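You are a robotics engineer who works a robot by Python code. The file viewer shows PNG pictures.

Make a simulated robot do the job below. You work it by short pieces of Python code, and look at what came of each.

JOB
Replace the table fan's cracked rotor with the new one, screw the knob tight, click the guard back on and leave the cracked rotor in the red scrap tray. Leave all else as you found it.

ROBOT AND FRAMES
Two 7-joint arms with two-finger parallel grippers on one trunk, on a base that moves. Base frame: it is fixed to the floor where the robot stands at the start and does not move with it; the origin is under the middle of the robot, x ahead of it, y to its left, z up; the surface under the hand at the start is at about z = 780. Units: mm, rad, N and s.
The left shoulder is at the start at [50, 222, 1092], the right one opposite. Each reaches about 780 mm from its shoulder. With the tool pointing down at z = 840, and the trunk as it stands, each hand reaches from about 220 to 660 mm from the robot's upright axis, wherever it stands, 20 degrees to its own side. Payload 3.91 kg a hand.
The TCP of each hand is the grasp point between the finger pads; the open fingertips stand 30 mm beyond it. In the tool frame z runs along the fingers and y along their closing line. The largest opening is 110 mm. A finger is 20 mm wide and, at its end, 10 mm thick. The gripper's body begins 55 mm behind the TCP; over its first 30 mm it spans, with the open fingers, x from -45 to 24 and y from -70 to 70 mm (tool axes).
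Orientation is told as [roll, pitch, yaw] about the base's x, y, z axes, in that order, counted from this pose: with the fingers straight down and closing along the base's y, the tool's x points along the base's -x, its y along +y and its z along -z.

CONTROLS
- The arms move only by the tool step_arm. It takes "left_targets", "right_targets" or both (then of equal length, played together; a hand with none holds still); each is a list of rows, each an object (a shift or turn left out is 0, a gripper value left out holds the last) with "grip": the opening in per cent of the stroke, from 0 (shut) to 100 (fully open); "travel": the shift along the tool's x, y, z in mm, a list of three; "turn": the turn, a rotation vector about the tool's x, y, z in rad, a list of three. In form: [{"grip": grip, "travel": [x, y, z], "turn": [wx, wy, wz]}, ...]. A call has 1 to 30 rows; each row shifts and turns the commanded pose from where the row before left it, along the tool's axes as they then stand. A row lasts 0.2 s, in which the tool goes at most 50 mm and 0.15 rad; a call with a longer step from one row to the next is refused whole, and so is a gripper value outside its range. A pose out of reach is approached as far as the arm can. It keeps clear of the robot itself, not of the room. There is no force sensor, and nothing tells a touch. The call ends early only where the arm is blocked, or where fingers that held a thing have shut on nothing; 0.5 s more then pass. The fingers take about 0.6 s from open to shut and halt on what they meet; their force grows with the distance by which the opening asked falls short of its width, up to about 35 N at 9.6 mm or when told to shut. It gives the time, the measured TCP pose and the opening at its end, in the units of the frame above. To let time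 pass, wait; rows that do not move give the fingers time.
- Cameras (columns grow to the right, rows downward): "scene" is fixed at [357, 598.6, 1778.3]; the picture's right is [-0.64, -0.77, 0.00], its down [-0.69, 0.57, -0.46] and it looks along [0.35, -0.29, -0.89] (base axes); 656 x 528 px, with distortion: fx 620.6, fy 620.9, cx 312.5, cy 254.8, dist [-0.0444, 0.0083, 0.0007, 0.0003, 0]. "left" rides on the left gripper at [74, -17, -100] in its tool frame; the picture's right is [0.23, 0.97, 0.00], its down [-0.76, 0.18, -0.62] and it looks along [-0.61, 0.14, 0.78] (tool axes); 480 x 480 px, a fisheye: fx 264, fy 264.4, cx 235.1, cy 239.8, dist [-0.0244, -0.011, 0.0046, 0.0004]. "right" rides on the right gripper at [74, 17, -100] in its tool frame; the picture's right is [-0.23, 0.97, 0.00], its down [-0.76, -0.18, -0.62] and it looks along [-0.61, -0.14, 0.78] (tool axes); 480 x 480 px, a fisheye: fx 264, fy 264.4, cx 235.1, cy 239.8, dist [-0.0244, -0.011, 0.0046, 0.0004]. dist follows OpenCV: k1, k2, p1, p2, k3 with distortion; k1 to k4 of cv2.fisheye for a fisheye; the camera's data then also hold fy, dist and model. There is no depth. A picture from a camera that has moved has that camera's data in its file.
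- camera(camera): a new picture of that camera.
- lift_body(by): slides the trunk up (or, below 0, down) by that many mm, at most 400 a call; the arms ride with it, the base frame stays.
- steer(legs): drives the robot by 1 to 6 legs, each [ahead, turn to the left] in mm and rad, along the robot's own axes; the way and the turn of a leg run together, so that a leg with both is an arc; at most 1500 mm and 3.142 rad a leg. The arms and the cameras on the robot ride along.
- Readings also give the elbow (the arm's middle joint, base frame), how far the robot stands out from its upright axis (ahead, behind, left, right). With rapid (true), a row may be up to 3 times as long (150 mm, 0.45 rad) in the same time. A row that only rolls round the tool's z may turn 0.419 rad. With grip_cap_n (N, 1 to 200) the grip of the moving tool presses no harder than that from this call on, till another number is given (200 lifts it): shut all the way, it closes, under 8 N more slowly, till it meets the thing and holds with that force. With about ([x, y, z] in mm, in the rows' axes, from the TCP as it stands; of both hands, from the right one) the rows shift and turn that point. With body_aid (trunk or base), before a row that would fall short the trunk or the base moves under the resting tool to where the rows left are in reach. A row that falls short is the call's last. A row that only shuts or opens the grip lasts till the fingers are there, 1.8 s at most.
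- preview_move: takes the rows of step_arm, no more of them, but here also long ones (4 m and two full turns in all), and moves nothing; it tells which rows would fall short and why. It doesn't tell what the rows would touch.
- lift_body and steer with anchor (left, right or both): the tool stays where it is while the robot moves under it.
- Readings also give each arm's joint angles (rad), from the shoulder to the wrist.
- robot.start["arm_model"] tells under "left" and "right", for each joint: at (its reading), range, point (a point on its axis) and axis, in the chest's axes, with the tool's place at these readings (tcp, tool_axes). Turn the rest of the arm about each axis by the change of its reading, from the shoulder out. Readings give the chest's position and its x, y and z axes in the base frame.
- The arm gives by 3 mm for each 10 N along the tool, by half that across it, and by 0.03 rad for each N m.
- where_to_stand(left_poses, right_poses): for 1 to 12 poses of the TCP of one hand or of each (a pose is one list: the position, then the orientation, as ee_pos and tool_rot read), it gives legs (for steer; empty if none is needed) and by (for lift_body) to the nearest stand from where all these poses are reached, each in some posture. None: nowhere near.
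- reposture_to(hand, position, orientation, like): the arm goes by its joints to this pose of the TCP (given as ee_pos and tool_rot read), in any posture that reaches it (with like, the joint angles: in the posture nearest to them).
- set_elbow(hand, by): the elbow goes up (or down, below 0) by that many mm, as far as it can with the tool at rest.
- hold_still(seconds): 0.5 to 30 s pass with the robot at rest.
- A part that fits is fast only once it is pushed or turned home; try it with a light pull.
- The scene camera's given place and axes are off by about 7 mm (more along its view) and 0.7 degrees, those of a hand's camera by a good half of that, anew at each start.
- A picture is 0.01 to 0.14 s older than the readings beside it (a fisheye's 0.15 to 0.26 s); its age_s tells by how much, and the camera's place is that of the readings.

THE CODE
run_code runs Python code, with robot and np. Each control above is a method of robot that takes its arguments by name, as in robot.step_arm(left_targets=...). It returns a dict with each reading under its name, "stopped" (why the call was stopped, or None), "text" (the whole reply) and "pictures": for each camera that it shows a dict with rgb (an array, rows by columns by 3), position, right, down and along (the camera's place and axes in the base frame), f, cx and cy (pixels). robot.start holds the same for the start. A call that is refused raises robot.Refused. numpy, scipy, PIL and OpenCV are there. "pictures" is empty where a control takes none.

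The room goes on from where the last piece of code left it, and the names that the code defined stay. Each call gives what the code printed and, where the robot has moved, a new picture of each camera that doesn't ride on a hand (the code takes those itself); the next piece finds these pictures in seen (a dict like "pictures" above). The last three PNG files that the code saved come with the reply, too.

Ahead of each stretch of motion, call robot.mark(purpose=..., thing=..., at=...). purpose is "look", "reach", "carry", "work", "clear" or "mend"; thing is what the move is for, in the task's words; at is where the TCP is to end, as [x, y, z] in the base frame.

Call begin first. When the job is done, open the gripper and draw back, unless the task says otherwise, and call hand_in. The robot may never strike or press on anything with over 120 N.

Request:
begin()

```text
The code runs in /workdir/runs/start0.
t: 0.0
left_ee_pos: [383.0, 300.4, 994.9]
left_tool_rot: [0.0, 0.001, 0.001]
left_grip_width: 110.2
left_joint angles: [-0.506, 2.171, 0.565, 1.979, 2.042, -1.351, 0.668]
left_elbow: [151.4, 463.1, 1239.4]
right_ee_pos: [400.9, -39.4, 1071.4]
right_tool_rot: [0.001, 0.0, 0.0]
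right_grip_width: 110.0
right_joint angles: [1.723, 0.309, -1.192, 1.632, -1.386, 1.981, -1.752]
right_elbow: [334.5, -296.7, 1143.1]
trunk travel left (down, up): [-334.0, 148.0]
robot x, y, heading: [-1.8, 1.0, 0.004]
stands out: [446.0, 293.0, 536.0, 361.0]
chest position: [0.3, 0.9, 1093.2]
chest axes: [[1.0, 0.0, 0.0], [0.0, 1.0, 0.0], [0.0, 0.0, 1.0]]
at 0 s; pictures: scene
```

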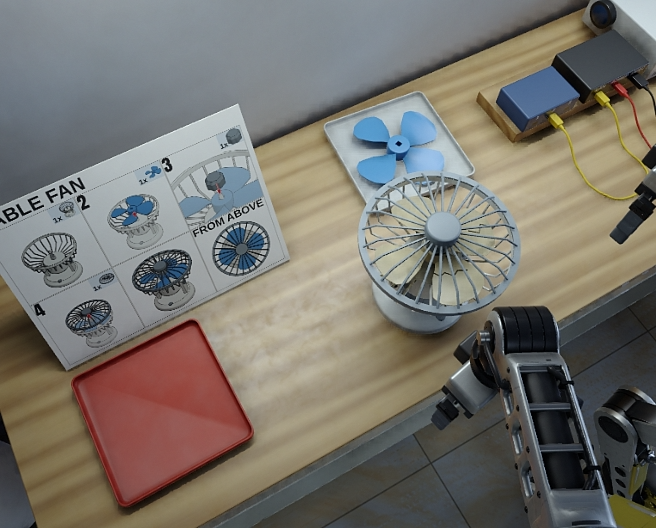

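```python
from PIL import Image
import cv2
print(robot.start.keys())
print(robot.start['text'])
print(robot.start['arm_model'])
P={}
for c in ['scene','left','right']:
    r=robot.camera(camera=c)
    P[c]=r['pictures'][c]
    print({k:v for k,v in P[c].items() if k!='rgb'})
def save(rgb,name,box=None,s=2):
    im=Image.fromarray(np.asarray(rgb).astype(np.uint8))
    if box: im=im.crop(box)
    im=im.resize((int(im.width*s),int(im.height*s)),Image.LANCZOS)
    im.save(name)
save(P['scene']['rgb'],'a.png',(0,90,310,380),4)
save(P['left']['rgb'],'b.png')
save(P['right']['rgb'],'c.png')
```

```text
dict_keys(['stopped', 'text', 't', 'left_ee_pos', 'left_tool_rot', 'left_grip_width', 'left_joint angles', 'left_elbow', 'right_ee_pos', 'right_tool_rot', 'right_grip_width', 'right_joint angles', 'right_elbow', 'trunk travel left (down, up)', 'robot x, y, heading', 'stands out', 'chest position', 'chest axes', 'pictures', 'arm_model'])
t: 0.0
left_ee_pos: [383.0, 300.4, 994.9]
left_tool_rot: [0.0, 0.001, 0.001]
left_grip_width: 110.2
left_joint angles: [-0.506, 2.171, 0.565, 1.979, 2.042, -1.351, 0.668]
left_elbow: [151.4, 463.1, 1239.4]
right_ee_pos: [400.9, -39.4, 1071.4]
right_tool_rot: [0.001, 0.0, 0.0]
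right_grip_width: 110.0
right_joint angles: [1.723, 0.309, -1.192, 1.632, -1.386, 1.981, -1.752]
right_elbow: [334.5, -296.7, 1143.1]
trunk travel left (down, up): [-334.0, 148.0]
robot x, y, heading: [-1.8, 1.0, 0.004]
stands out: [446.0, 293.0, 536.0, 361.0]
chest position: [0.3, 0.9, 1093.2]
chest axes: [[1.0, 0.0, 0.0], [0.0, 1.0, 0.0], [0.0, 0.0, 1.0]]
{'left': {'at': [-0.50667, 2.17067, 0.56461, 1.97903, 2.04221, -1.35141, 0.66916], 'range': [[-1.15192, 2.96706], [-0.40143, 2.56563], [-2.56563, 2.56563], [0.03491, 2.51327], [-2.86234, 2.86234], [-2.00713, 2.00713], [-3.00197, 3.00197]], 'point': [[50.0, 157.8, 0.0], [50.0, 222.2, 0.0], [74.5, 295.9, 44.1], [150.6, 461.8, 146.4], [233.8, 418.8, 135.2], [383.8, 300.4, 92.6], [383.8, 300.4, 37.6]], 'axis': [[0.0, -1.0, 0.0], [0.8744, 0.0, -0.4853], [-0.274, -0.8254, -0.4936], [0.1295, 0.4769, -0.8693], [-0.7659, 0.6049, 0.2177], [-0.6199, -0.7847, -0.0005], [-0.0003, -0.0005, 1.0]], 'slides': [False, False, False, False, False, False, False], 'tcp': [383.8, 300.4, -97.4], 'tool_axes': [[-1.0, -0.0006, -0.0003], [-0.0006, 1.0, 0.0005], [0.0003, 0.0005, -1.0]]}, 'right': {'at': [1.72212, 0.3091, -1.19154, 1.63206, -1.38597, 1.9813, -1.75196], 'range': [[-1.15192, 2.96706], [-0.40143, 2.56563], [-2.56563, 2.56563], [0.03491, 2.51327], [-2.86234, 2.86234], [-2.00713, 2.00713], [-3.00197, 3.00197]], 'point': [[50.0, -157.8, 0.0], [50.0, -222.2, 0.0], [134.1, -249.4, 12.8], [334.7, -295.1, 50.9], [369.0, -216.9, 91.1], [401.4, -40.3, 169.2], [401.4, -40.3, 114.2]], 'axis': [[0.0, -1.0, 0.0], [0.1507, 0.0, -0.9886], [0.9417, -0.3042, 0.1436], [-0.2514, -0.3527, 0.9013], [0.1654, 0.9019, 0.3991], [-0.9836, 0.1803, 0.0001], [-0.0001, 0.0001, -1.0]], 'slides': [False, False, False, False, False, False, False], 'tcp': [401.4, -40.3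, -20.8], 'tool_axes': [[-1.0, 0.0001, 0.0001], [0.0001, 1.0, 0.0001], [-0.0001, 0.0001, -1.0]]}}
{'position': array([ 357. ,  598.6, 1778.3]), 'right': array([-0.6385, -0.7696,  0.    ]), 'down': array([-0.6852,  0.5684, -0.4555]), 'along': array([ 0.3506, -0.2908, -0.8902]), 'f': 620.6, 'cx': 312.5, 'cy': 254.8, 'fy': 620.9, 'dist': array([-0.0444,  0.0083,  0.0007,  0.0003,  0.    ]), 'model': 'radial', 'age_s': 0.027}
{'position': array([ 311.5,  282.9, 1094.7]), 'right': array([-2.280e-01,  9.737e-01,  3.000e-04]), 'down': array([0.7602, 0.1779, 0.6249]), 'along': array([ 0.6083,  0.1427, -0.7807]), 'f': 264.0, 'cx': 235.1, 'cy': 239.8, 'fy': 264.4, 'dist': array([-0.0244, -0.011 ,  0.0046,  0.0004]), 'model': 'fisheye', 'age_s': 0.198}
{'position': array([ 328.5,  -22.8, 1172.8]), 'right': array([ 0.2274,  0.9738, -0.0013]), 'down': array([ 0.7632, -0.1774,  0.6214]), 'along': array([ 0.6049, -0.1424, -0.7835]), 'f': 264.0, 'cx': 235.1, 'cy': 239.8, 'fy': 264.4, 'dist': array([-0.0244, -0.011 ,  0.0046,  0.0004]), 'model': 'fisheye', 'age_s': 0.18}
at 0 s; pictures: a.png, b.png, c.png
```

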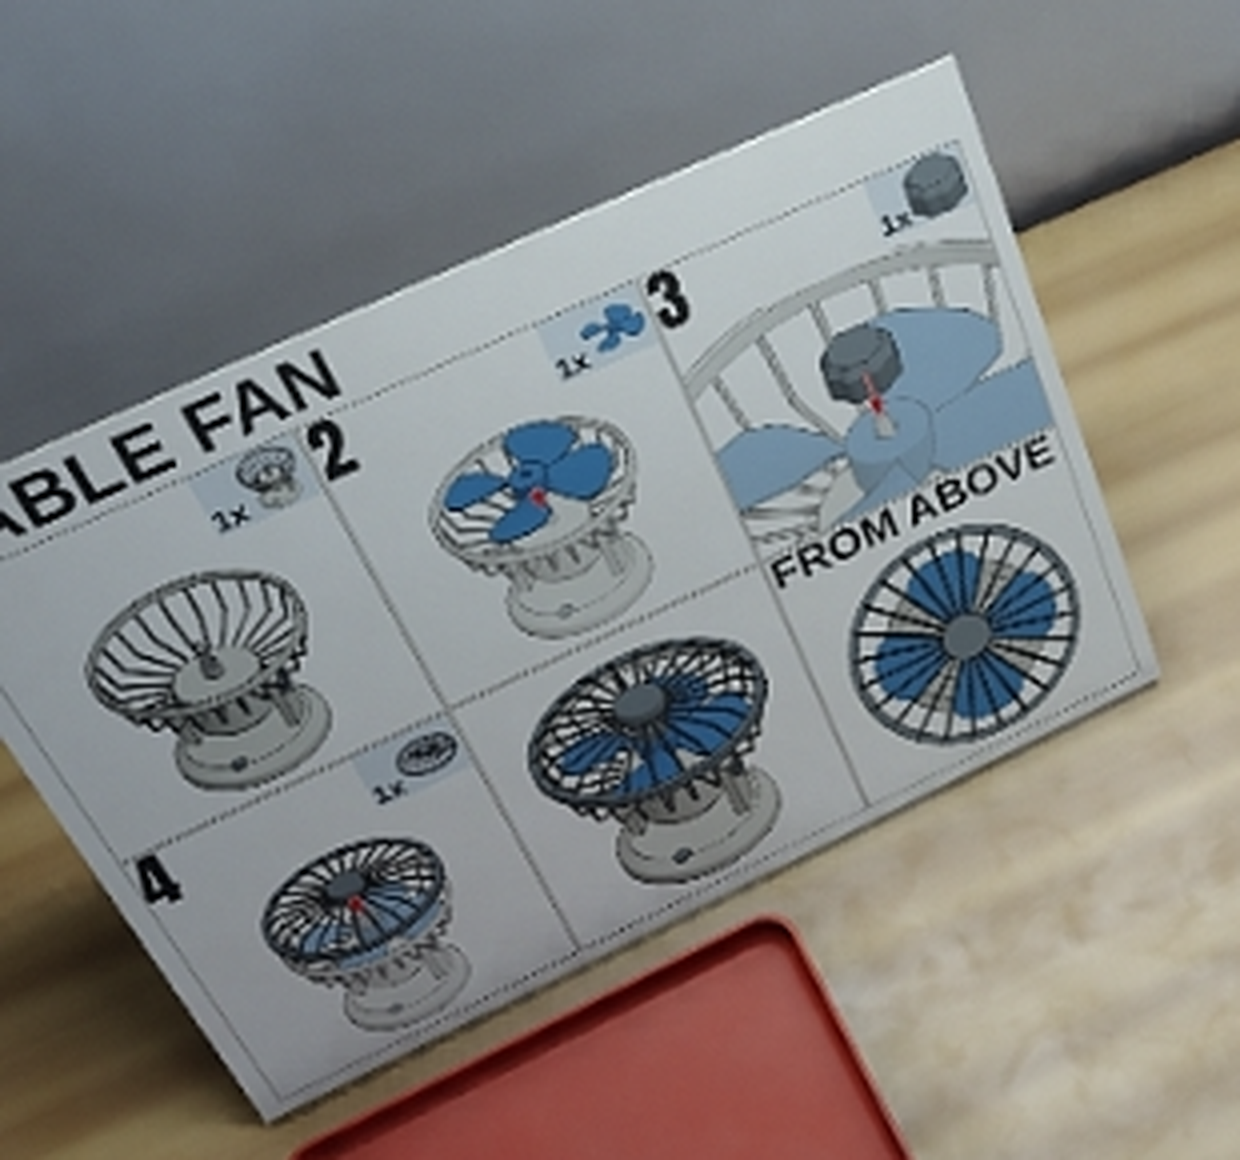

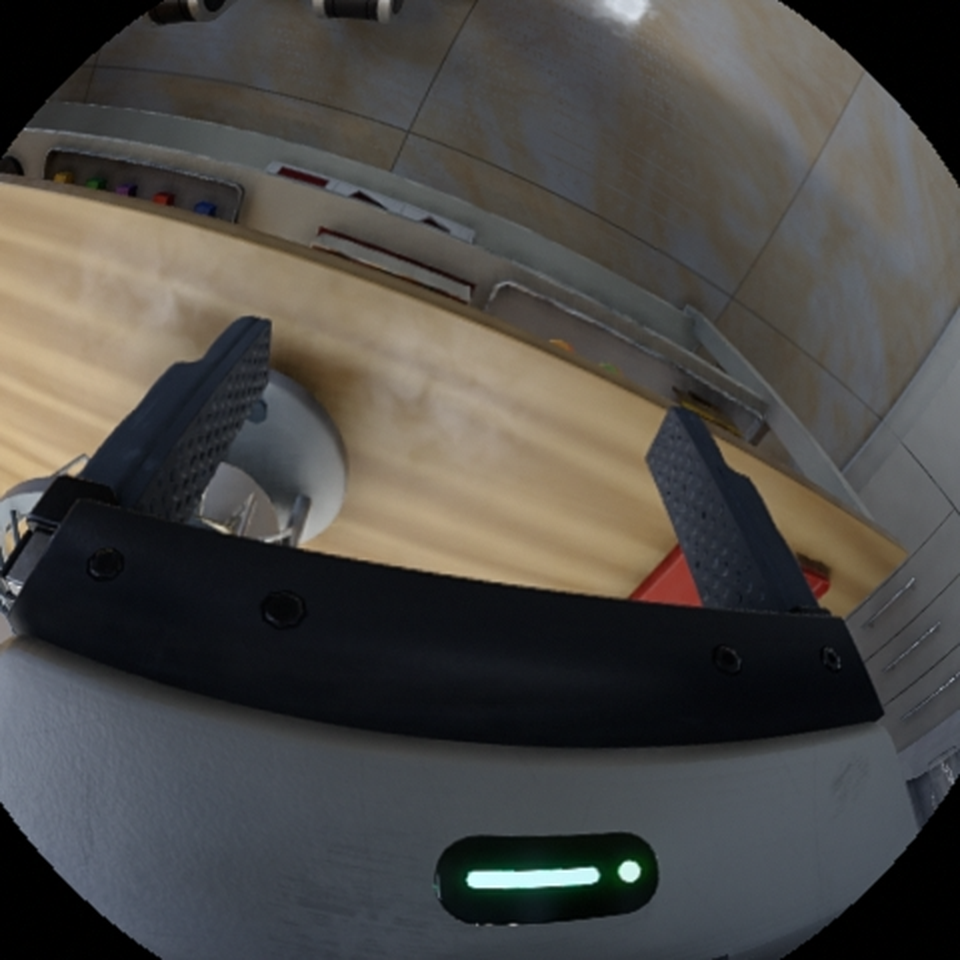

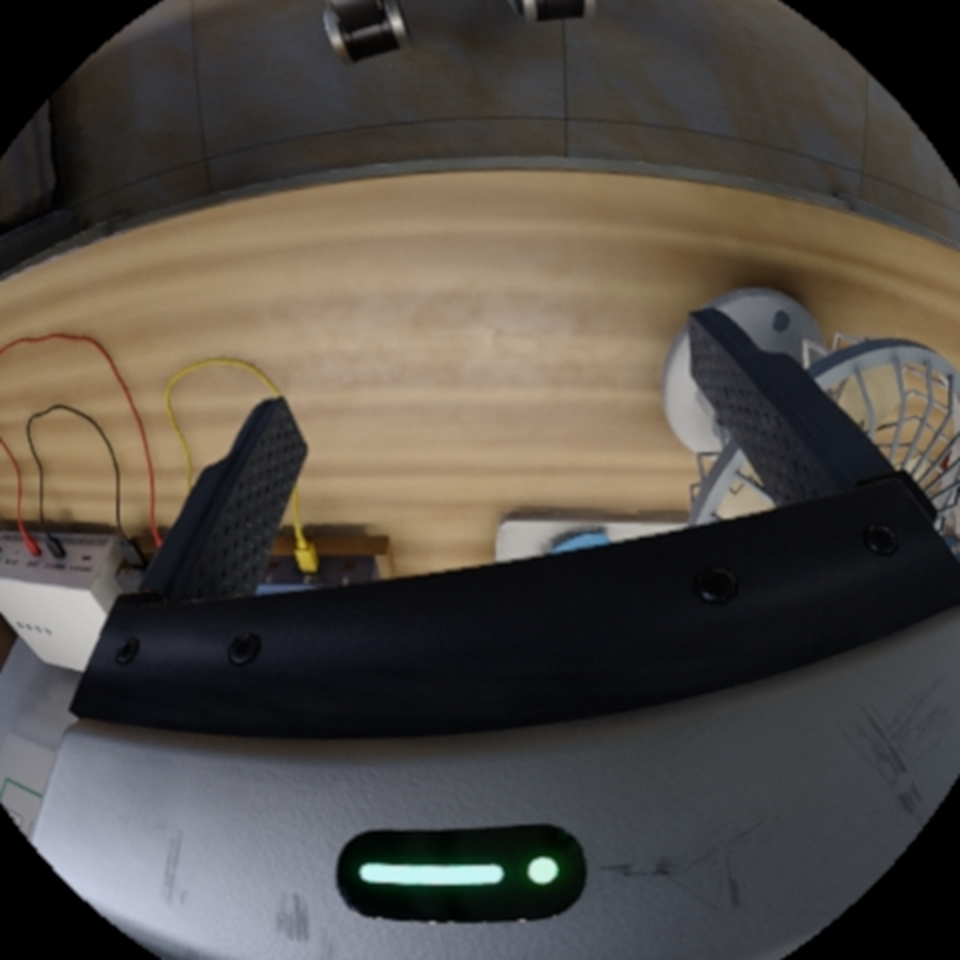

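```python
def avg(cam,n=6):
    ims=[]
    for i in range(n):
        p=robot.camera(camera=cam)['pictures'][cam]
        ims.append(p['rgb'].astype(float))
    p=dict(p); p['rgb']=np.clip(np.mean(ims,0),0,255).round().astype(np.uint8)
    return p
def ray(p,u,v):
    K=np.array([[p['f'],0,p['cx']],[0,p['fy'],p['cy']],[0,0,1.]])
    pt=np.array([[[u,v]]],float)
    if p['model']=='fisheye':
        x=(u-p['cx'])/p['f']; y=(v-p['cy'])/p['fy']; td=np.hypot(x,y); k=p['dist']; t=td
        for i in range(20):
            f=t*(1+k[0]*t**2+k[1]*t**4+k[2]*t**6+k[3]*t**8)-td
            df=1+3*k[0]*t**2+5*k[1]*t**4+7*k[2]*t**6+9*k[3]*t**8
            t-=f/df
        c=np.array([np.sin(t)*x/max(td,1e-9),np.sin(t)*y/max(td,1e-9),np.cos(t)])
    else:
        x,y=cv2.undistortPoints(pt,K,np.array(p['dist'],float))[0,0]; c=np.array([x,y,1.])
    d=c[0]*np.array(p['right'])+c[1]*np.array(p['down'])+c[2]*np.array(p['along'])
    return np.array(p['position'],float),d/np.linalg.norm(d)
def proj(p,X):
    X=np.atleast_2d(np.array(X,float))-np.array(p['position'])
    R=np.array([p['right'],p['down'],p['along']],float)
    c=X@R.T
    k=p['dist']
    if p['model']=='fisheye':
        r=np.hypot(c[:,0],c[:,1]); t=np.arctan2(r,c[:,2])
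        td=t*(1+k[0]*t**2+k[1]*t**4+k[2]*t**6+k[3]*t**8)
        x=td*c[:,0]/np.maximum(r,1e-9); y=td*c[:,1]/np.maximum(r,1e-9)
    else:
        a=c[:,0]/c[:,2]; b=c[:,1]/c[:,2]; r2=a*a+b*b
        rad=1+k[0]*r2+k[1]*r2**2+k[4]*r2**3
        x=a*rad+2*k[2]*a*b+k[3]*(r2+2*a*a); y=b*rad+k[2]*(r2+2*b*b)+2*k[3]*a*b
    return np.stack([x*p['f']+p['cx'],y*p['fy']+p['cy']],1)
def onz(p,u,v,z):
    o,d=ray(p,u,v); return o+d*(z-o[2])/d[2]
def tri(obs):
    A=np.zeros((3,3));b=np.zeros(3);rs=[]
    for p,u,v in obs:
        o,d=ray(p,u,v);M=np.eye(3)-np.outer(d,d);A+=M;b+=M@o;rs.append((o,M))
    X=np.linalg.solve(A,b)
    return X,[np.linalg.norm(M@(X-o)) for o,M in rs]
np.set_printoptions(precision=3,suppress=True)
S0=avg('scene'); L0=avg('left'); R0=avg('right')
print(robot.camera(camera='scene')['t'])
save(S0['rgb'],'a.png',(340,150,540,350),6)
save(S0['rgb'],'b.png',(310,80,490,220),6)
save(R0['rgb'],'c.png',(320,130,480,290),6)
```

```text
Traceback (most recent call last):
  File "code2", line 47, in <module>
    print(robot.camera(camera='scene')['t'])
          ~~~~~~~~~~~~~~~~~~~~~~~~~~~~^^^^^
KeyError: 't'
at 0 s; pictures: none, as the robot has not moved
```

```python
save(S0['rgb'],'a.png',(340,150,540,350),6)
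save(S0['rgb'],'b.png',(310,80,490,220),6)
save(R0['rgb'],'c.png',(320,130,480,290),6)
```

```text
at 0 s; pictures: a.png, b.png, c.png
```

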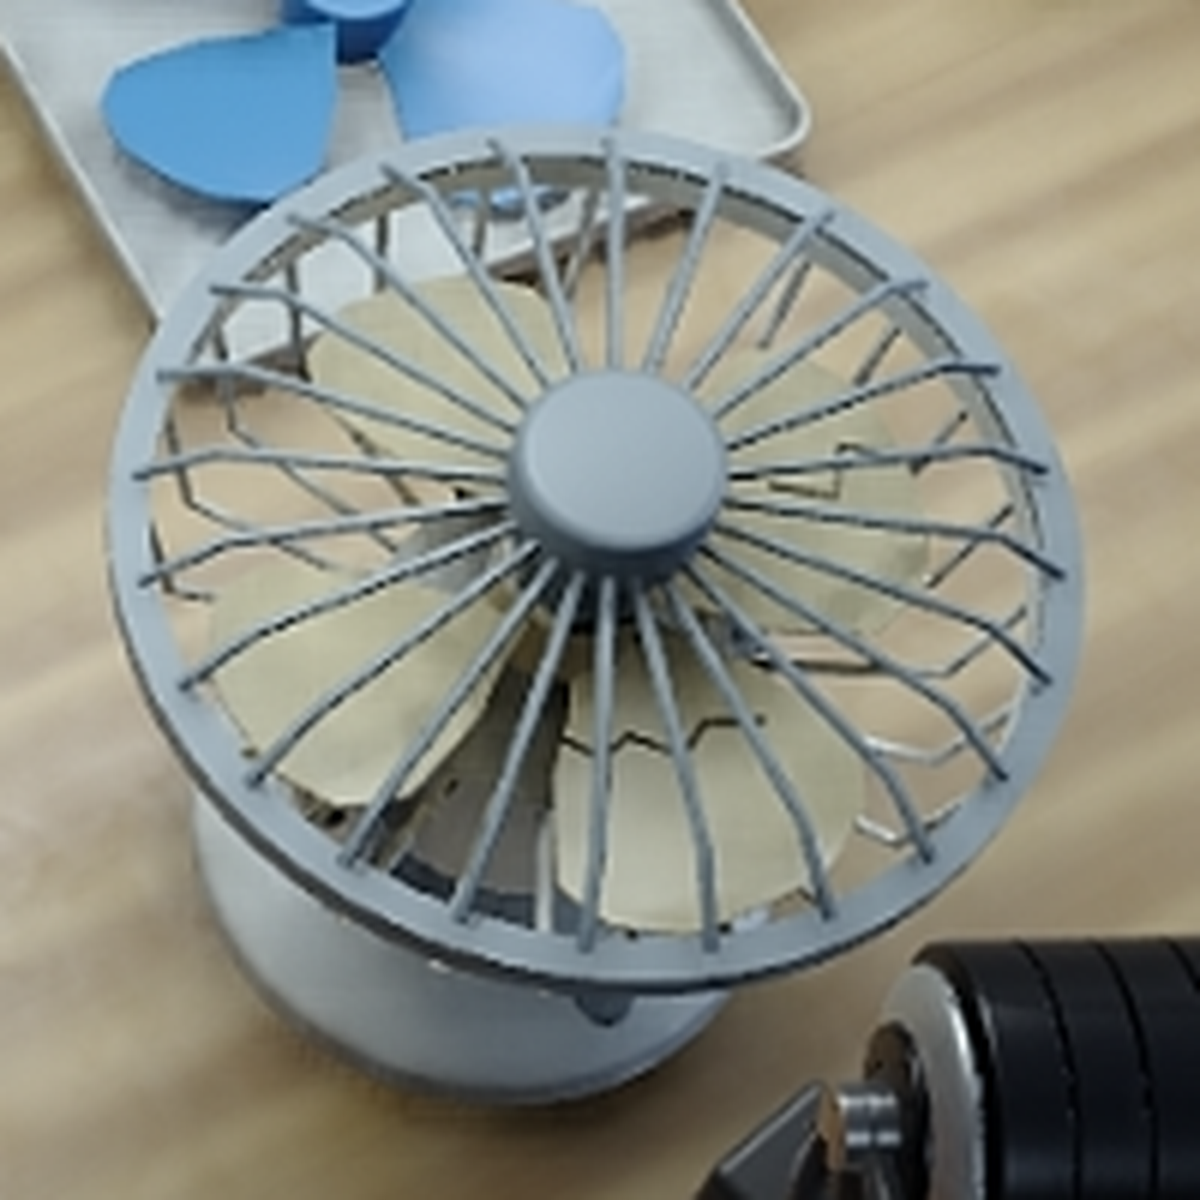

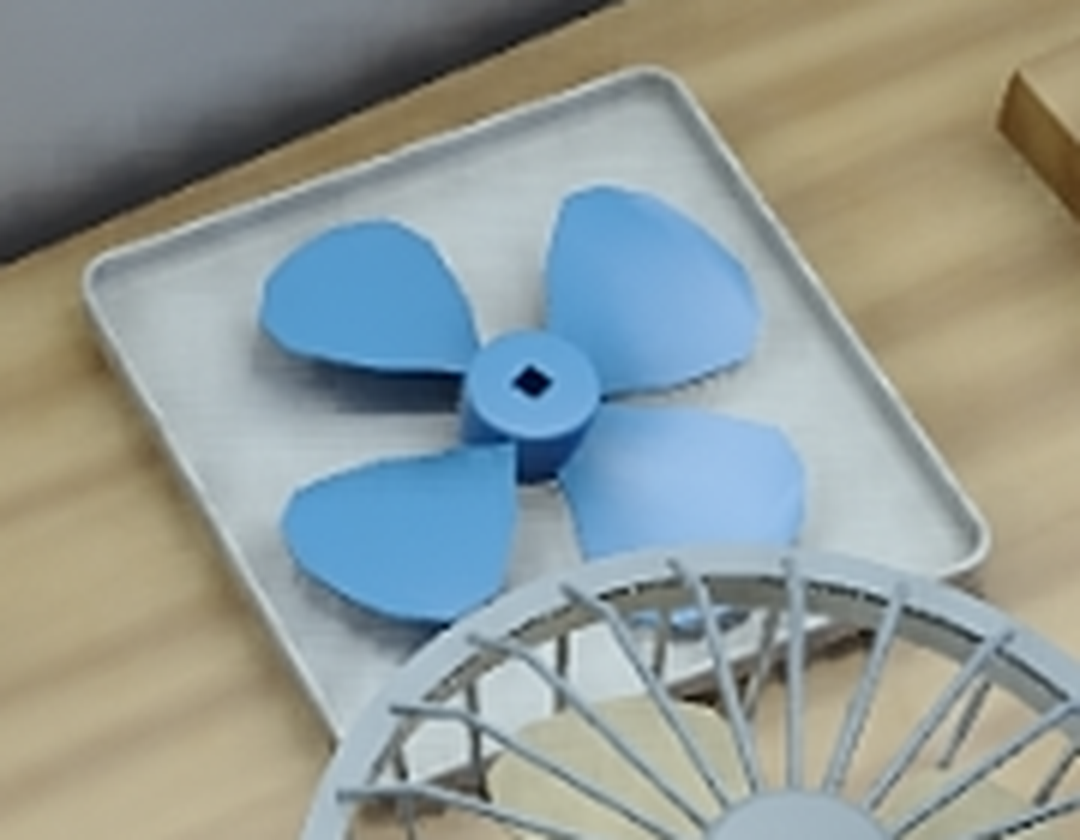

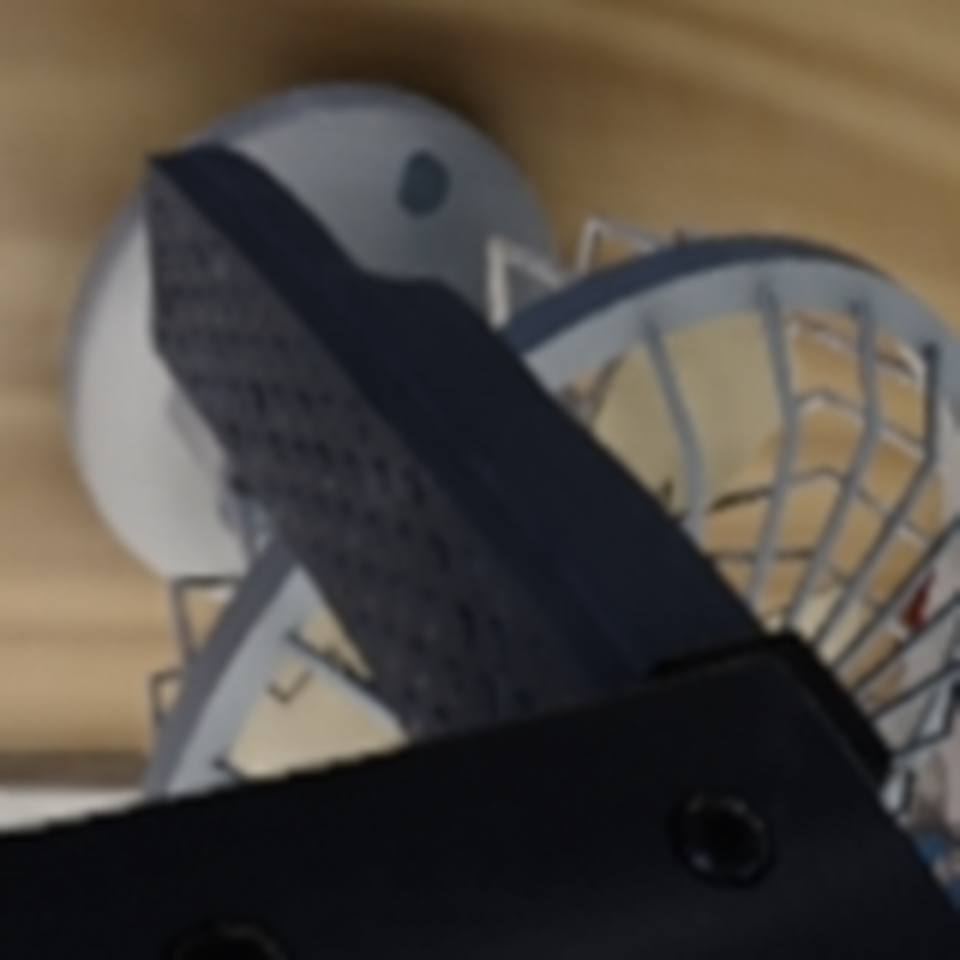

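```python
def uc(x,y,box,s): return (x/s+box[0]-0.5,y/s+box[1]-0.5)
bA=(340,150);bB=(310,80);bC=(320,130)
print('button',tri([(S0,*uc(603,1000,bA,6)),(R0,*uc(423,183,bC,6)),(L0,128.5,204.5)]))
print('button',tri([(R0,*uc(423,183,bC,6)),(L0,128.5,204.5)]))
from scipy.optimize import least_squares
def fitc(pts):
    pts=np.array(pts)[:,:2]
    A=np.c_[2*pts,np.ones(len(pts))];s=np.linalg.lstsq(A,(pts**2).sum(1),rcond=None)[0]
    r=np.sqrt(s[2]+s[0]**2+s[1]**2)
    return s[:2],r,np.std(np.linalg.norm(pts-s[:2],axis=1)-r)
ring=[(108,510),(140,360),(250,222),(400,147),(560,123),(760,160),(930,262),(1050,425),(1085,580),(1050,750),(940,890),(780,968),(630,983),(450,945),(290,855),(170,715),(120,600)]
ringR=[(525,360),(620,295),(760,255),(880,275),(950,325),(290,575),(215,690),(172,790)]
for z in [900,920,940,960,980]:
    print(z,fitc([onz(S0,*uc(x,y,bA,6),z) for x,y in ring]),fitc([onz(R0,*uc(x,y,bC,6),z) for x,y in ringR]))
for z in [960,980,1000,1020]:
    print(z,onz(S0,*uc(620,458,bA,6),z))
print('new hub',[onz(S0,*uc(532,383,bB,6),z) for z in (800,810,820)])
print('tray',[onz(S0,*uc(x,y,bB,6),790) for x,y in [(80,270),(660,55),(1000,545)]])
print('red',[onz(S0,x,y,790) for x,y in [(70,379),(196,318),(255,437),(121,508)]])
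print('table front',[onz(S0,x,y,780) for x,y in [(215,527),(440,395),(560,322),(655,268)]])
print('table back',[onz(S0,x,y,780) for x,y in [(255,148),(400,87),(580,10)]])
print('sheet',[onz(S0,x,y,780) for x,y in [(67,370),(290,261)]])
print('cable',[onz(S0,x,y,780) for x,y in [(572,150),(590,185),(620,199),(515,141),(478,100)]])
```

```text
button (array([506.941, 190.326, 813.203]), [np.float64(6.812799460879995), np.float64(4.909928040129747), np.float64(5.979666756562228)])
button (array([498.695, 187.735, 822.069]), [np.float64(0.19052699553940863), np.float64(0.19052699553937952)])
900 (array([596.873, 133.706]), np.float64(131.4883722641257), np.float64(0.5887750381080539)) (array([652.581, 246.312]), np.float64(164.36088162190683), np.float64(0.7973211272842121))
920 (array([591.411, 144.292]), np.float64(128.494216001706), np.float64(0.575367887063802)) (array([628.821, 226.582]), np.float64(152.31096361443636), np.float64(0.7388664991841882))
940 (array([585.949, 154.878]), np.float64(125.50005973928909), np.float64(0.5619607360195272)) (array([605.061, 206.853]), np.float64(140.26104560696328), np.float64(0.6804118710841818))
960 (array([580.487, 165.465]), np.float64(122.5059034768719), np.float64(0.5485535849752492)) (array([581.302, 187.123]), np.float64(128.2111275994947), np.float64(0.6219572429841596))
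980 (array([575.024, 176.051]), np.float64(119.5117472144541), np.float64(0.5351464339310021)) (array([557.542, 167.393]), np.float64(116.16120959202154), np.float64(0.5635026148841595))
960 [590.844 147.185 960.   ]
980 [585.129 158.218 980.   ]
1000 [ 579.414  169.251 1000.   ]
1020 [ 573.698  180.284 1020.   ]
new hub [array([823.741,  -6.133, 800.   ]), array([818.97 ,   0.048, 810.   ]), array([814.199,   6.229, 820.   ])]
tray [array([959.265,  72.089, 790.   ]), array([ 903.176, -144.122,  790.   ]), array([685.483, -84.409, 790.   ])]
red [array([824.079, 726.484, 790.   ]), array([779.953, 505.664, 790.   ]), array([557.886, 548.615, 790.   ]), array([602.241, 766.924, 790.   ])]
table front [array([493.157, 674.11 , 780.   ]), array([421.033, 276.327, 780.   ]), array([377.806,  27.134, 780.   ]), array([ 333.862, -187.712,  780.   ])]
table back [array([1006.391,  208.319,  780.   ]), array([ 938.163, -123.028,  780.   ]), array([ 844.594, -607.463,  780.   ])]
sheet [array([845.457, 723.974, 780.   ]), array([766.372, 311.611, 780.   ])]
cable [array([ 600.334, -276.507,  780.   ]), array([ 524.112, -237.96 ,  780.   ]), array([ 466.636, -257.645,  780.   ]), array([ 688.167, -204.267,  780.   ]), array([ 808.93 , -224.678,  780.   ])]
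at 0 s; pictures: none, as the robot has not moved
```

```python
for z in [0,50,100]:
    print(z,[onz(L0,u,v,z) for u,v in [(95,10),(178,10)]],[onz(R0,u,v,z) for u,v in [(183,29),(277,9)]])
print(tri([(L0,178,8),(R0,277,6)]),tri([(L0,95,8),(R0,277,6)]),tri([(L0,95,8),(R0,183,20)]))
print('edge L',[onz(L0,u/2,v/2,780) for u,v in [(0,182),(240,235),(480,325),(700,428),(900,558)]])
print('edge R',[onz(R0,u/2,v/2,780) for u,v in [(0,280),(200,205),(480,171),(700,186),(950,240)]])
for z in [100,200,300,500,700]:
    print('shelf',z,[onz(L0,u/2,v/2,z)[:2] for u,v in [(50,103),(400,173),(680,308)]],[onz(R0,u/2,v/2,z)[:2] for u,v in [(200,193),(560,157),(860,200)]],[onz(S0,u,v,z)[:2] for u,v in [(254,527),(415,433),(655,291)]])
print(robot.where_to_stand(left_poses=[[575,177,1000,0,0,0],[690,640,830,0,0,0]],right_poses=[[819,0,830,0,0,0],[575,177,1000,0,0,0]]))
print(robot.where_to_stand(right_poses=[[819,0,830,0,0,0]]))
save(L0['rgb'],'a.png',(0,0,480,300),2.5)
save(S0['rgb'],'b.png',(380,250,656,528),4)
save(R0['rgb'],'c.png',(0,0,480,300),2.5)
```

```text
0 [array([ 105.125, -364.716,    0.   ]), array([112.48 ,  10.705,   0.   ])] [array([ 102.278, -193.059,    0.   ]), array([ 98.025, 205.867,   0.   ])]
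50 [array([ 114.551, -335.137,   50.   ]), array([121.571,  23.138,  50.   ])] [array([ 111.923, -185.801,   50.   ]), array([107.851, 196.118,  50.   ])]
100 [array([ 123.977, -305.557,  100.   ]), array([130.661,  35.57 , 100.   ])] [array([ 121.567, -178.542,  100.   ]), array([117.677, 186.369, 100.   ])]
(array([182.773, 120.513, 448.764]), [np.float64(5.682352875234155), np.float64(5.682352875234127)]) (array([237.226,  65.124, 728.332]), [np.float64(1.7083534599897279), np.float64(1.7083534599897066)]) (array([ 164.845, -125.371,  410.978]), [np.float64(11.112599971391557), np.float64(11.11259997139153)])
edge L [array([354.802, -76.948, 780.   ]), array([398.736, 155.291, 780.   ]), array([433.117, 317.861, 780.   ]), array([468.139, 498.968, 780.   ]), array([556.372, 888.656, 780.   ])]
edge R [array([ 267.229, -506.025,  780.   ]), array([ 315.831, -238.475,  780.   ]), array([361.094, -23.813, 780.   ]), array([394.853, 140.135, 780.   ]), array([441.606, 446.647, 780.   ])]
shelf 100 [array([ 268.934, -672.226]), array([423.864, 178.867]), array([543.755, 784.914])] [array([ 267.939, -601.779]), array([417.676, 134.199]), array([543.479, 874.212])] [array([523.928, 650.177]), array([434.647, 180.216]), array([ 271.728, -659.695])]
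shelf 200 [array([ 273.213, -576.205]), array([412.568, 189.326]), array([520.405, 734.445])] [array([ 273.584, -547.81 ]), array([409.363, 119.565]), array([523.44 , 790.598])] [array([513.982, 647.104]), array([430.02 , 205.145]), array([ 276.809, -584.721])]
shelf 300 [array([ 277.492, -480.183]), array([401.271, 199.785]), array([497.056, 683.976])] [array([ 279.229, -493.841]), array([401.051, 104.93 ]), array([503.401, 706.984])] [array([504.035, 644.031]), array([425.394, 230.074]), array([ 281.89 , -509.746])]
shelf 500 [array([ 286.051, -288.14 ]), array([378.679, 220.702]), array([450.358, 583.038])] [array([ 290.52 , -385.903]), array([384.426,  75.661]), array([463.323, 539.756])] [array([484.143, 637.884]), array([416.141, 279.932]), array([ 292.052, -359.798])]
shelf 700 [array([294.61 , -96.097]), array([356.086, 241.619]), array([403.659, 482.101])] [array([ 301.81 , -277.965]), array([367.801,  46.392]), array([423.245, 372.528])] [array([464.25 , 631.738]), array([406.888, 329.79 ]), array([ 302.213, -209.849])]
{'stopped': None, 'text': 'legs: None\nby: None', 'legs': None, 'by': None, 'pictures': {}}
{'stopped': None, 'text': 'legs: [[0.0, 0.785], [106.1, 0.0], [0.0, 0.262]]\nby: 0.0', 'legs': [[0.0, 0.785], [106.1, 0.0], [0.0, 0.262]], 'by': 0.0, 'pictures': {}}
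at 0 s; pictures: scene, a.png, b.png, c.png
```

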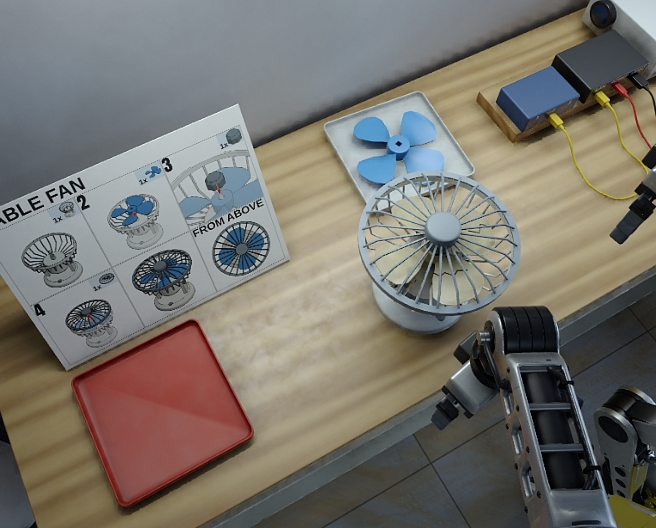

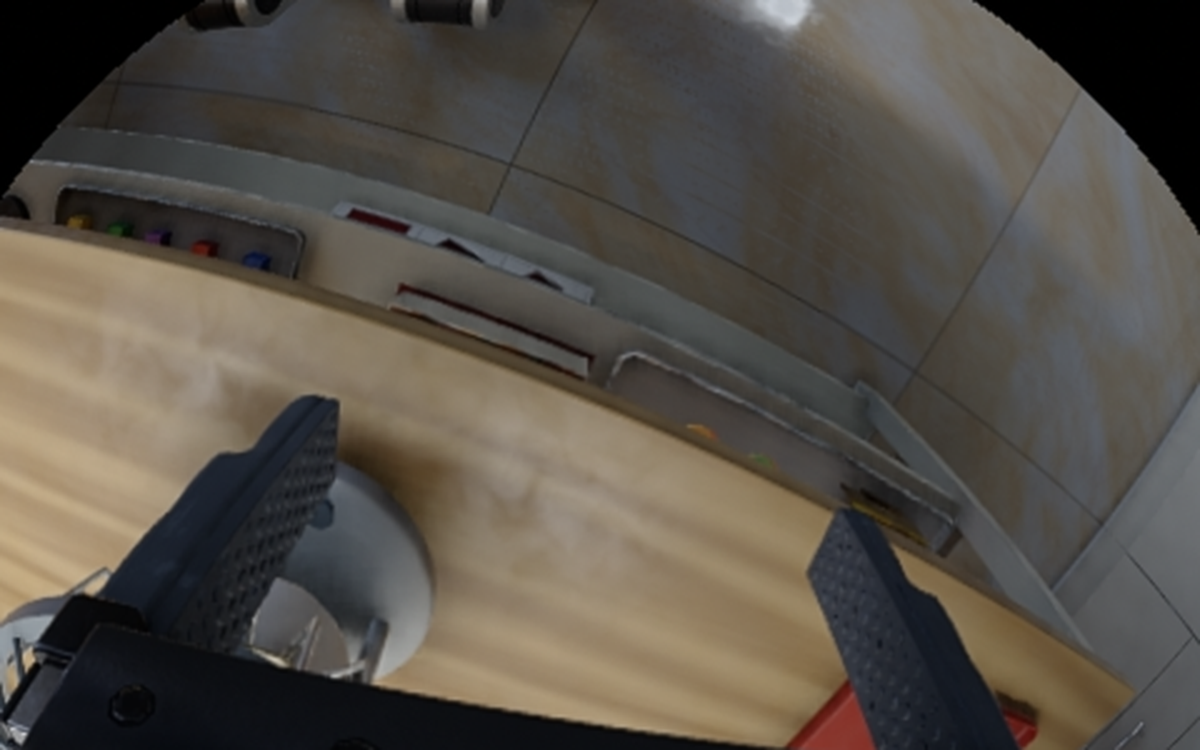

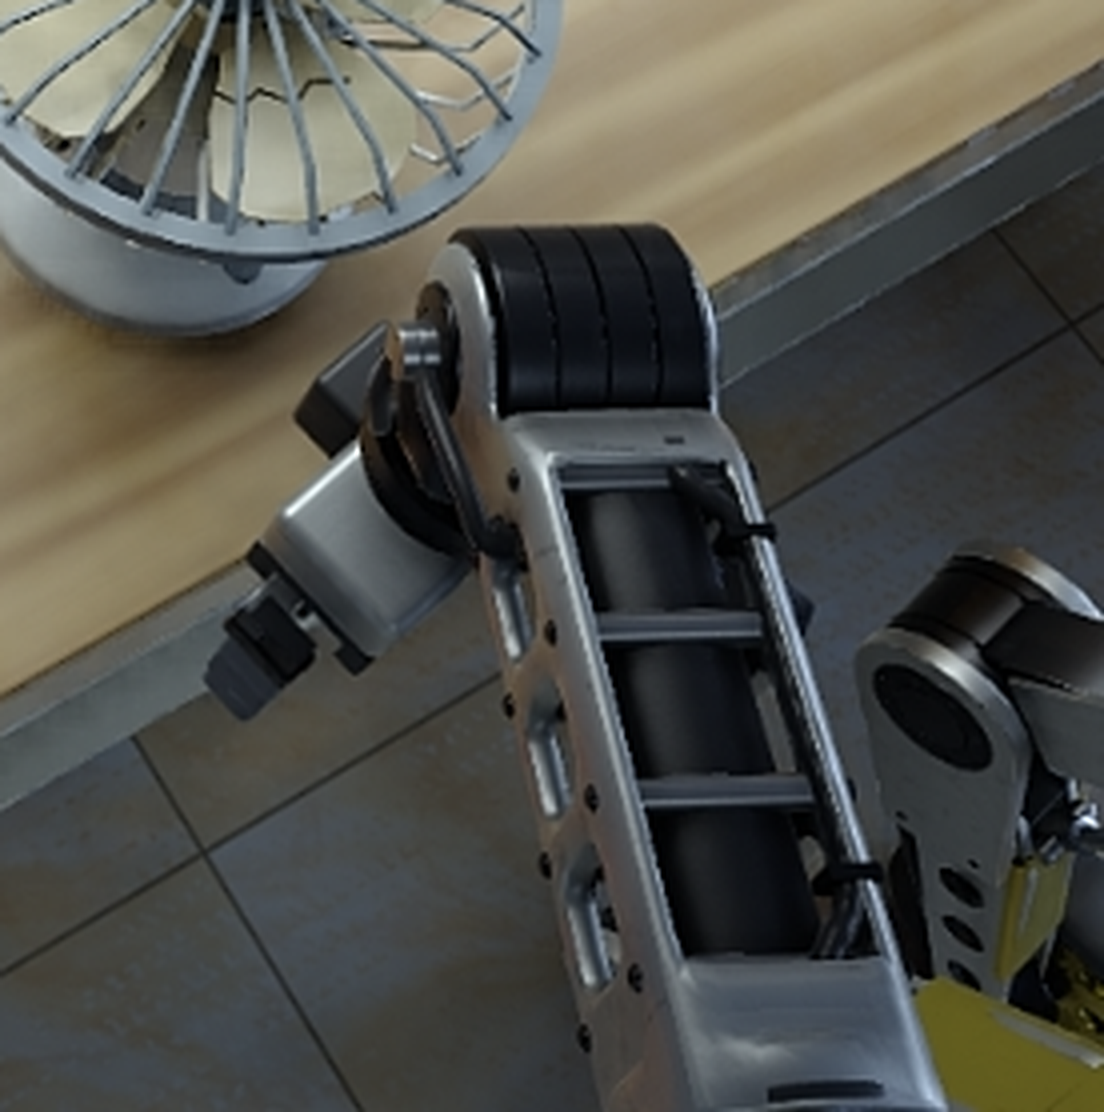

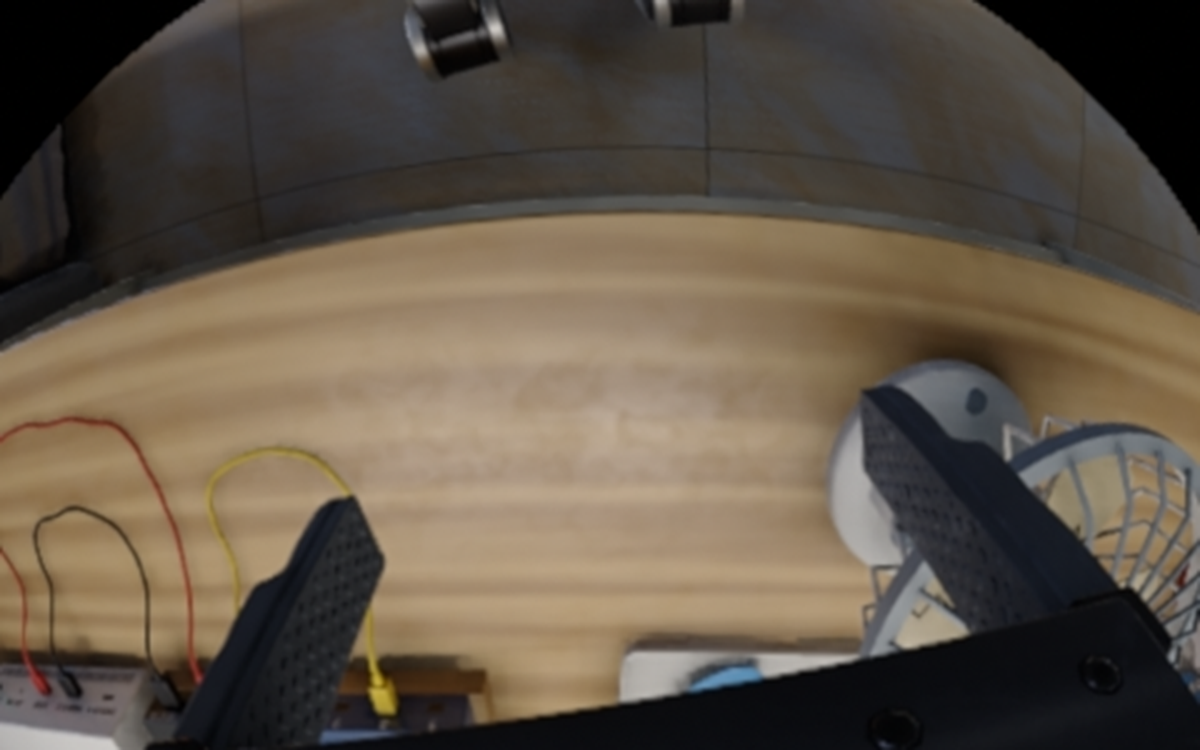

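```python
from scipy.spatial.transform import Rotation as Rot, Slerp
RD=np.diag([-1.,1,-1])
def Rof(rpy): return Rot.from_euler('xyz',rpy).as_matrix()@RD
def rpyof(R): return Rot.from_matrix(R@RD.T).as_euler('xyz')
def Rz(a): return Rot.from_euler('z',a).as_matrix()
def row(p0,R0_,p1,R1,g=None):
    d={'travel':(R0_.T@(np.array(p1,float)-p0)).tolist(),'turn':Rot.from_matrix(R0_.T@R1).as_rotvec().tolist()}
    if g is not None: d['grip']=float(g)
    return d
st=robot.start
pL=np.array(st['left_ee_pos']);RL=Rof(st['left_tool_rot'])
for b in [14,88]:
  for r in [520,540,555,570]:
    t=np.array([50+r*np.cos(np.radians(b)),222+r*np.sin(np.radians(b)),830])
    o=robot.preview_move(left_targets=[row(pL,RL,t,Rof([0,0,0.6]))])
    print(b,r,o['text'][:300].replace('\n',' | '))
U=np.array([0.982,-0.19,0]);V=np.array([0.19,0.982,0])
for (u,v) in [(200,86),(200,108),(120,67),(120,80)]:
    o,d=ray(L0,u,v); print([o+d*(uu-o@U)/(d@U) for uu in (370,385,400)])
print(tri([(S0,613.5,427),(L0,199,3)]))
```

```text
14 520 left hand would fall short: row 1 (row 1: joint 1, 2 at its end (1 is at the shoulder); short by 24.0 mm and 0.052 rad; another posture of the arm reaches the last pose; with body_aid the robot looks for a place from which the rows are in reach)
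14 540 left hand would fall short: row 1 (row 1: joint 1, 2 at its end (1 is at the shoulder); short by 42.0 mm and 0.087 rad; another posture of the arm reaches the last pose; with body_aid the robot looks for a place from which the rows are in reach)
14 555 left hand would fall short: row 1 (row 1: joint 1, 2 at its end (1 is at the shoulder); short by 54.0 mm and 0.122 rad; another posture of the arm reaches the last pose; with body_aid the robot looks for a place from which the rows are in reach)
14 570 left hand would fall short: row 1 (row 1: joint 1, 2 at its end (1 is at the shoulder); short by 67.0 mm and 0.14 rad; another posture of the arm reaches the last pose; with body_aid the robot looks for a place from which the rows are in reach)
88 520 every row is in reach
88 540 every row is in reach
88 555 every row is in reach
88 570 every row is in reach
[array([412.957, 186.97 , 180.872]), array([425.87 , 174.76 ,  64.567]), array([438.783, 162.551, -51.737])]
[array([421.951, 233.453, 533.478]), array([436.009, 227.16 , 462.051]), array([450.066, 220.867, 390.623])]
[array([364.456, -63.706, 289.831]), array([ 371.196, -107.819,  187.393]), array([ 377.936, -151.933,   84.956])]
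[array([382.816,  31.188, 499.421]), array([391.893,  -0.848, 423.659]), array([400.969, -32.884, 347.897])]
(array([ 287.089,  280.535, 1122.812]), [np.float64(30.5107230657172), np.float64(30.51072306571726)])
at 0 s; pictures: scene
```

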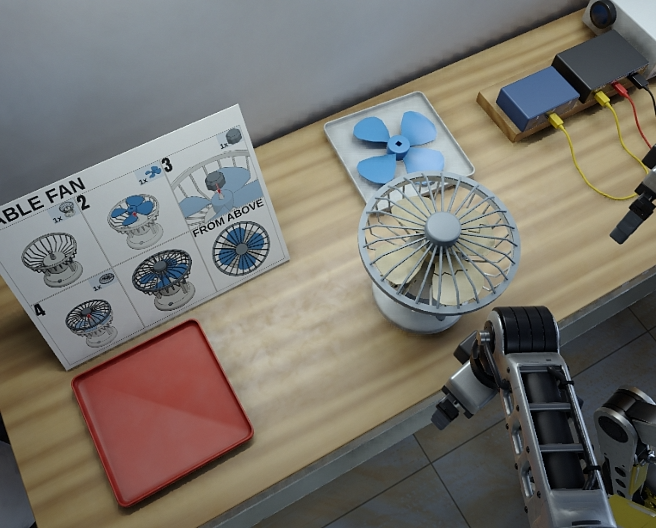

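```python
for a,b in [((161,9),(263,10)),((194,11),(294,9)),((80,11),(173,31)),((103,10),(200,23))]:
    print(tri([(L0,*a),(R0,*b)]))
pR=np.array(st['right_ee_pos']);RR=Rof(st['right_tool_rot'])
TH=np.radians(-10.9);U=np.array([np.cos(TH),np.sin(TH),0]);V=np.array([-np.sin(TH),np.cos(TH),0])
def uv(u,v,z=0): return U*u+V*v+np.array([0,0,z])
def test(u0,v0,th,seq):
    B=uv(u0,v0);h=np.radians(th)+TH
    p,R=pR,RR;rows=[]
    for q,yaw in seq:
        q=Rz(-h)@(np.array(q,float)-B);Rq=Rof([0,0,np.radians(yaw)-h])
        rows.append(row(p,R,q,Rq));p,R=q,Rq
    print(u0,v0,th,B,robot.preview_move(right_targets=rows)['text'])
F=np.array([575,177,0]);Z=np.array([0,0,1.])
seq1=[(F+Z*1080,0),(F+Z*1015,0),(F+Z*1070,0),(uv(530,10,1070),-45),(uv(530,10,835),-45),(uv(530,10,1040),-45),(F+Z*1040,-180),(F+Z*960,-270),(F+Z*960,-120),(F+Z*960,20),(F+Z*1040,0),(uv(490,520,1040),0),(uv(490,520,812),0)]
seq2=[(F+Z*1060,-30),(F+Z*940,-30),(F+Z*1060,-30),([640,450,1050],-30),([690,640,835],-30),([640,450,1050],-30),([680,150,1060],-60),([800,10,920],-60),([819,0,825],-60),([800,10,900],-60),([780,20,1050],-60),(F+Z*1050,-60)]
for u0,v0,th in [(99,438,35),(97,423,40)]:
    test(u0,v0,th,seq1);test(u0,v0,th,seq2)
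```

```text
(array([189.815,  81.589, 452.673]), [np.float64(4.665332833386554), np.float64(4.66533283338653)])
(array([192.915, 161.125, 454.842]), [np.float64(1.0963910673932549), np.float64(1.0963910673933033)])
(array([ 183.19 , -156.951,  433.872]), [np.float64(0.7751563774647334), np.float64(0.7751563774647721)])
(array([186.298, -82.731, 435.222]), [np.float64(3.3196728185058397), np.float64(3.319672818505878)])
99 438 35 [180.038 411.377   0.   ] right hand would fall short: row 1, 2, 3, 4, 5, 6, 7, 8 (row 1: joint 1, 6 at its end (1 is at the shoulder); short by 21.0 mm and 0.017 rad; another posture of the arm reaches the last pose; with body_aid the robot looks for a place from which the rows are in reach)
99 438 35 [180.038 411.377   0.   ] right hand would fall short: row 1, 2, 3, 5, 6 (row 1: joint 1, 6 at its end (1 is at the shoulder); short by 17.0 mm and 0.052 rad; another posture of the arm reaches the last pose; with body_aid the robot looks for a place from which the rows are in reach)
97 423 40 [175.237 397.026   0.   ] right hand would fall short: row 1, 2, 3, 4, 5, 6, 7, 8 (row 1: joint 1, 6 at its end (1 is at the shoulder); short by 47.0 mm and 0.07 rad; another posture of the arm reaches the last pose; with body_aid the robot looks for a place from which the rows are in reach)
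97 423 40 [175.237 397.026   0.   ] right hand would fall short: row 1, 2, 3, 7, 12 (row 1: joint 1, 6 at its end (1 is at the shoulder); short by 44.0 mm and 0.122 rad; another posture of the arm reaches the last pose; with body_aid the robot looks for a place from which the rows are in reach)
at 0 s; pictures: scene
```

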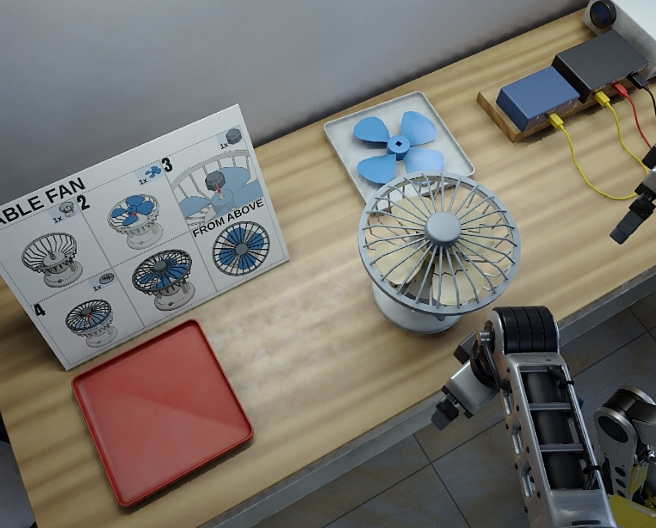

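```python
def test(u0,v0,th,lift,seq):
    B=uv(u0,v0,lift);h=np.radians(th)+TH
    p,R=pR,RR;rows=[]
    for q,yaw in seq:
        q=Rz(-h)@(np.array(q,float)-B);Rq=Rof([0,0,np.radians(yaw)-h])
        rows.append(row(p,R,q,Rq));p,R=q,Rq
    o=robot.preview_move(right_targets=rows)
    print(u0,v0,th,B,o['text'][:170])
    return o
for u0,th,lift in [(105,35,60),(105,35,100),(135,25,100),(150,20,100),(165,15,110),(150,20,130)]:
    t=np.radians(th);v0=287-50*np.sin(t)+222*np.cos(t);print('shoulder u',u0+50*np.cos(t)+222*np.sin(t))
    test(u0,v0,th,lift,seq1);o=test(u0,v0,th,lift,seq2)
print(o)
```

```text
shoulder u 273.2915710843818
105 440.1729320146039 35 [186.34  412.377  60.   ] every row is in reach
105 440.1729320146039 35 [186.34  412.377  60.   ] every row is in reach
shoulder u 273.2915710843818
105 440.1729320146039 35 [186.34  412.377 100.   ] every row is in reach
105 440.1729320146039 35 [186.34  412.377 100.   ] every row is in reach
shoulder u 274.13664345826777
135 467.06941563510134 25 [220.885 433.115 100.   ] every row is in reach
135 467.06941563510134 25 [220.885 433.115 100.   ] every row is in reach
shoulder u 272.9131028575939
150 478.51075464818825 20 [237.778 441.513 100.   ] every row is in reach
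150 478.51075464818825 20 [237.778 441.513 100.   ] every row is in reach
shoulder u 270.754119327213
165 488.4945811810471 15 [254.395 448.481 110.   ] every row is in reach
165 488.4945811810471 15 [254.395 448.481 110.   ] right hand would fall short: row 5 (row 5: joint 2 at its end (1 is at the shoulder); short by 8.0 mm and 0.0 rad; another posture of the arm reaches the last pose; with 
shoulder u 272.9131028575939
150 478.51075464818825 20 [237.778 441.513 130.   ] every row is in reach
150 478.51075464818825 20 [237.778 441.513 130.   ] right hand would fall short: row 5 (row 5: joint 2 at its end (1 is at the shoulder); short by 5.0 mm and 0.0 rad; another posture of the arm reaches the last pose; with 
{'stopped': None, 'text': 'right hand would fall short: row 5 (row 5: joint 2 at its end (1 is at the shoulder); short by 5.0 mm and 0.0 rad; another posture of the arm reaches the last pose; with body_aid the robot looks for a place from which the rows are in reach)', 'right hand would fall short': 'row 5 (row 5: joint 2 at its end (1 is at the shoulder); short by 5.0 mm and 0.0 rad; another posture of the arm reaches the last pose; with body_aid the robot looks for a place from which the rows are in reach)', 'pictures': {}}
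at 0 s; pictures: scene
```

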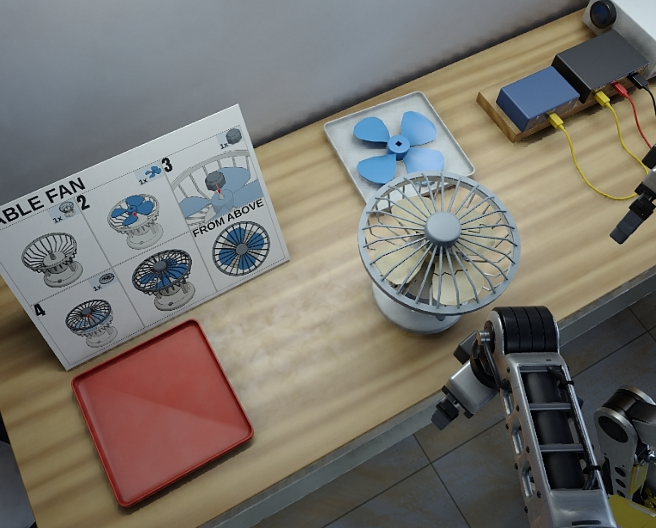

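```python
robot.mark(purpose='reach',thing='guard',at=[575,177,1020])
last=robot.lift_body(by=80)
print(last['text'])
S1=avg('scene'); L1=avg('left'); R1=avg('right')
save(L1['rgb'],'b.png');save(R1['rgb'],'c.png')
```

```text
t: 1.6
left_ee_pos: [383.1, 300.3, 1074.3]
left_tool_rot: [0.002, 0.002, 0.001]
left_grip_width: 110.2
left_joint angles: [-0.511, 2.169, 0.565, 1.979, 2.039, -1.351, 0.672]
left_elbow: [149.5, 461.9, 1318.9]
right_ee_pos: [400.9, -38.9, 1150.1]
right_tool_rot: [0.001, 0.0, 0.0]
right_grip_width: 110.0
right_joint angles: [1.724, 0.312, -1.197, 1.634, -1.384, 1.976, -1.752]
right_elbow: [333.8, -293.7, 1223.2]
trunk travel left (down, up): [-414.0, 68.0]
robot x, y, heading: [-1.8, 1.0, 0.004]
stands out: [447.0, 293.0, 537.0, 361.0]
chest position: [-0.9, -0.9, 1172.6]
chest axes: [[1.0, 0.0, -0.0001], [0.0, 1.0, -0.0001], [0.0001, 0.0001, 1.0]]
at 2 s; pictures: scene, b.png, c.png
```

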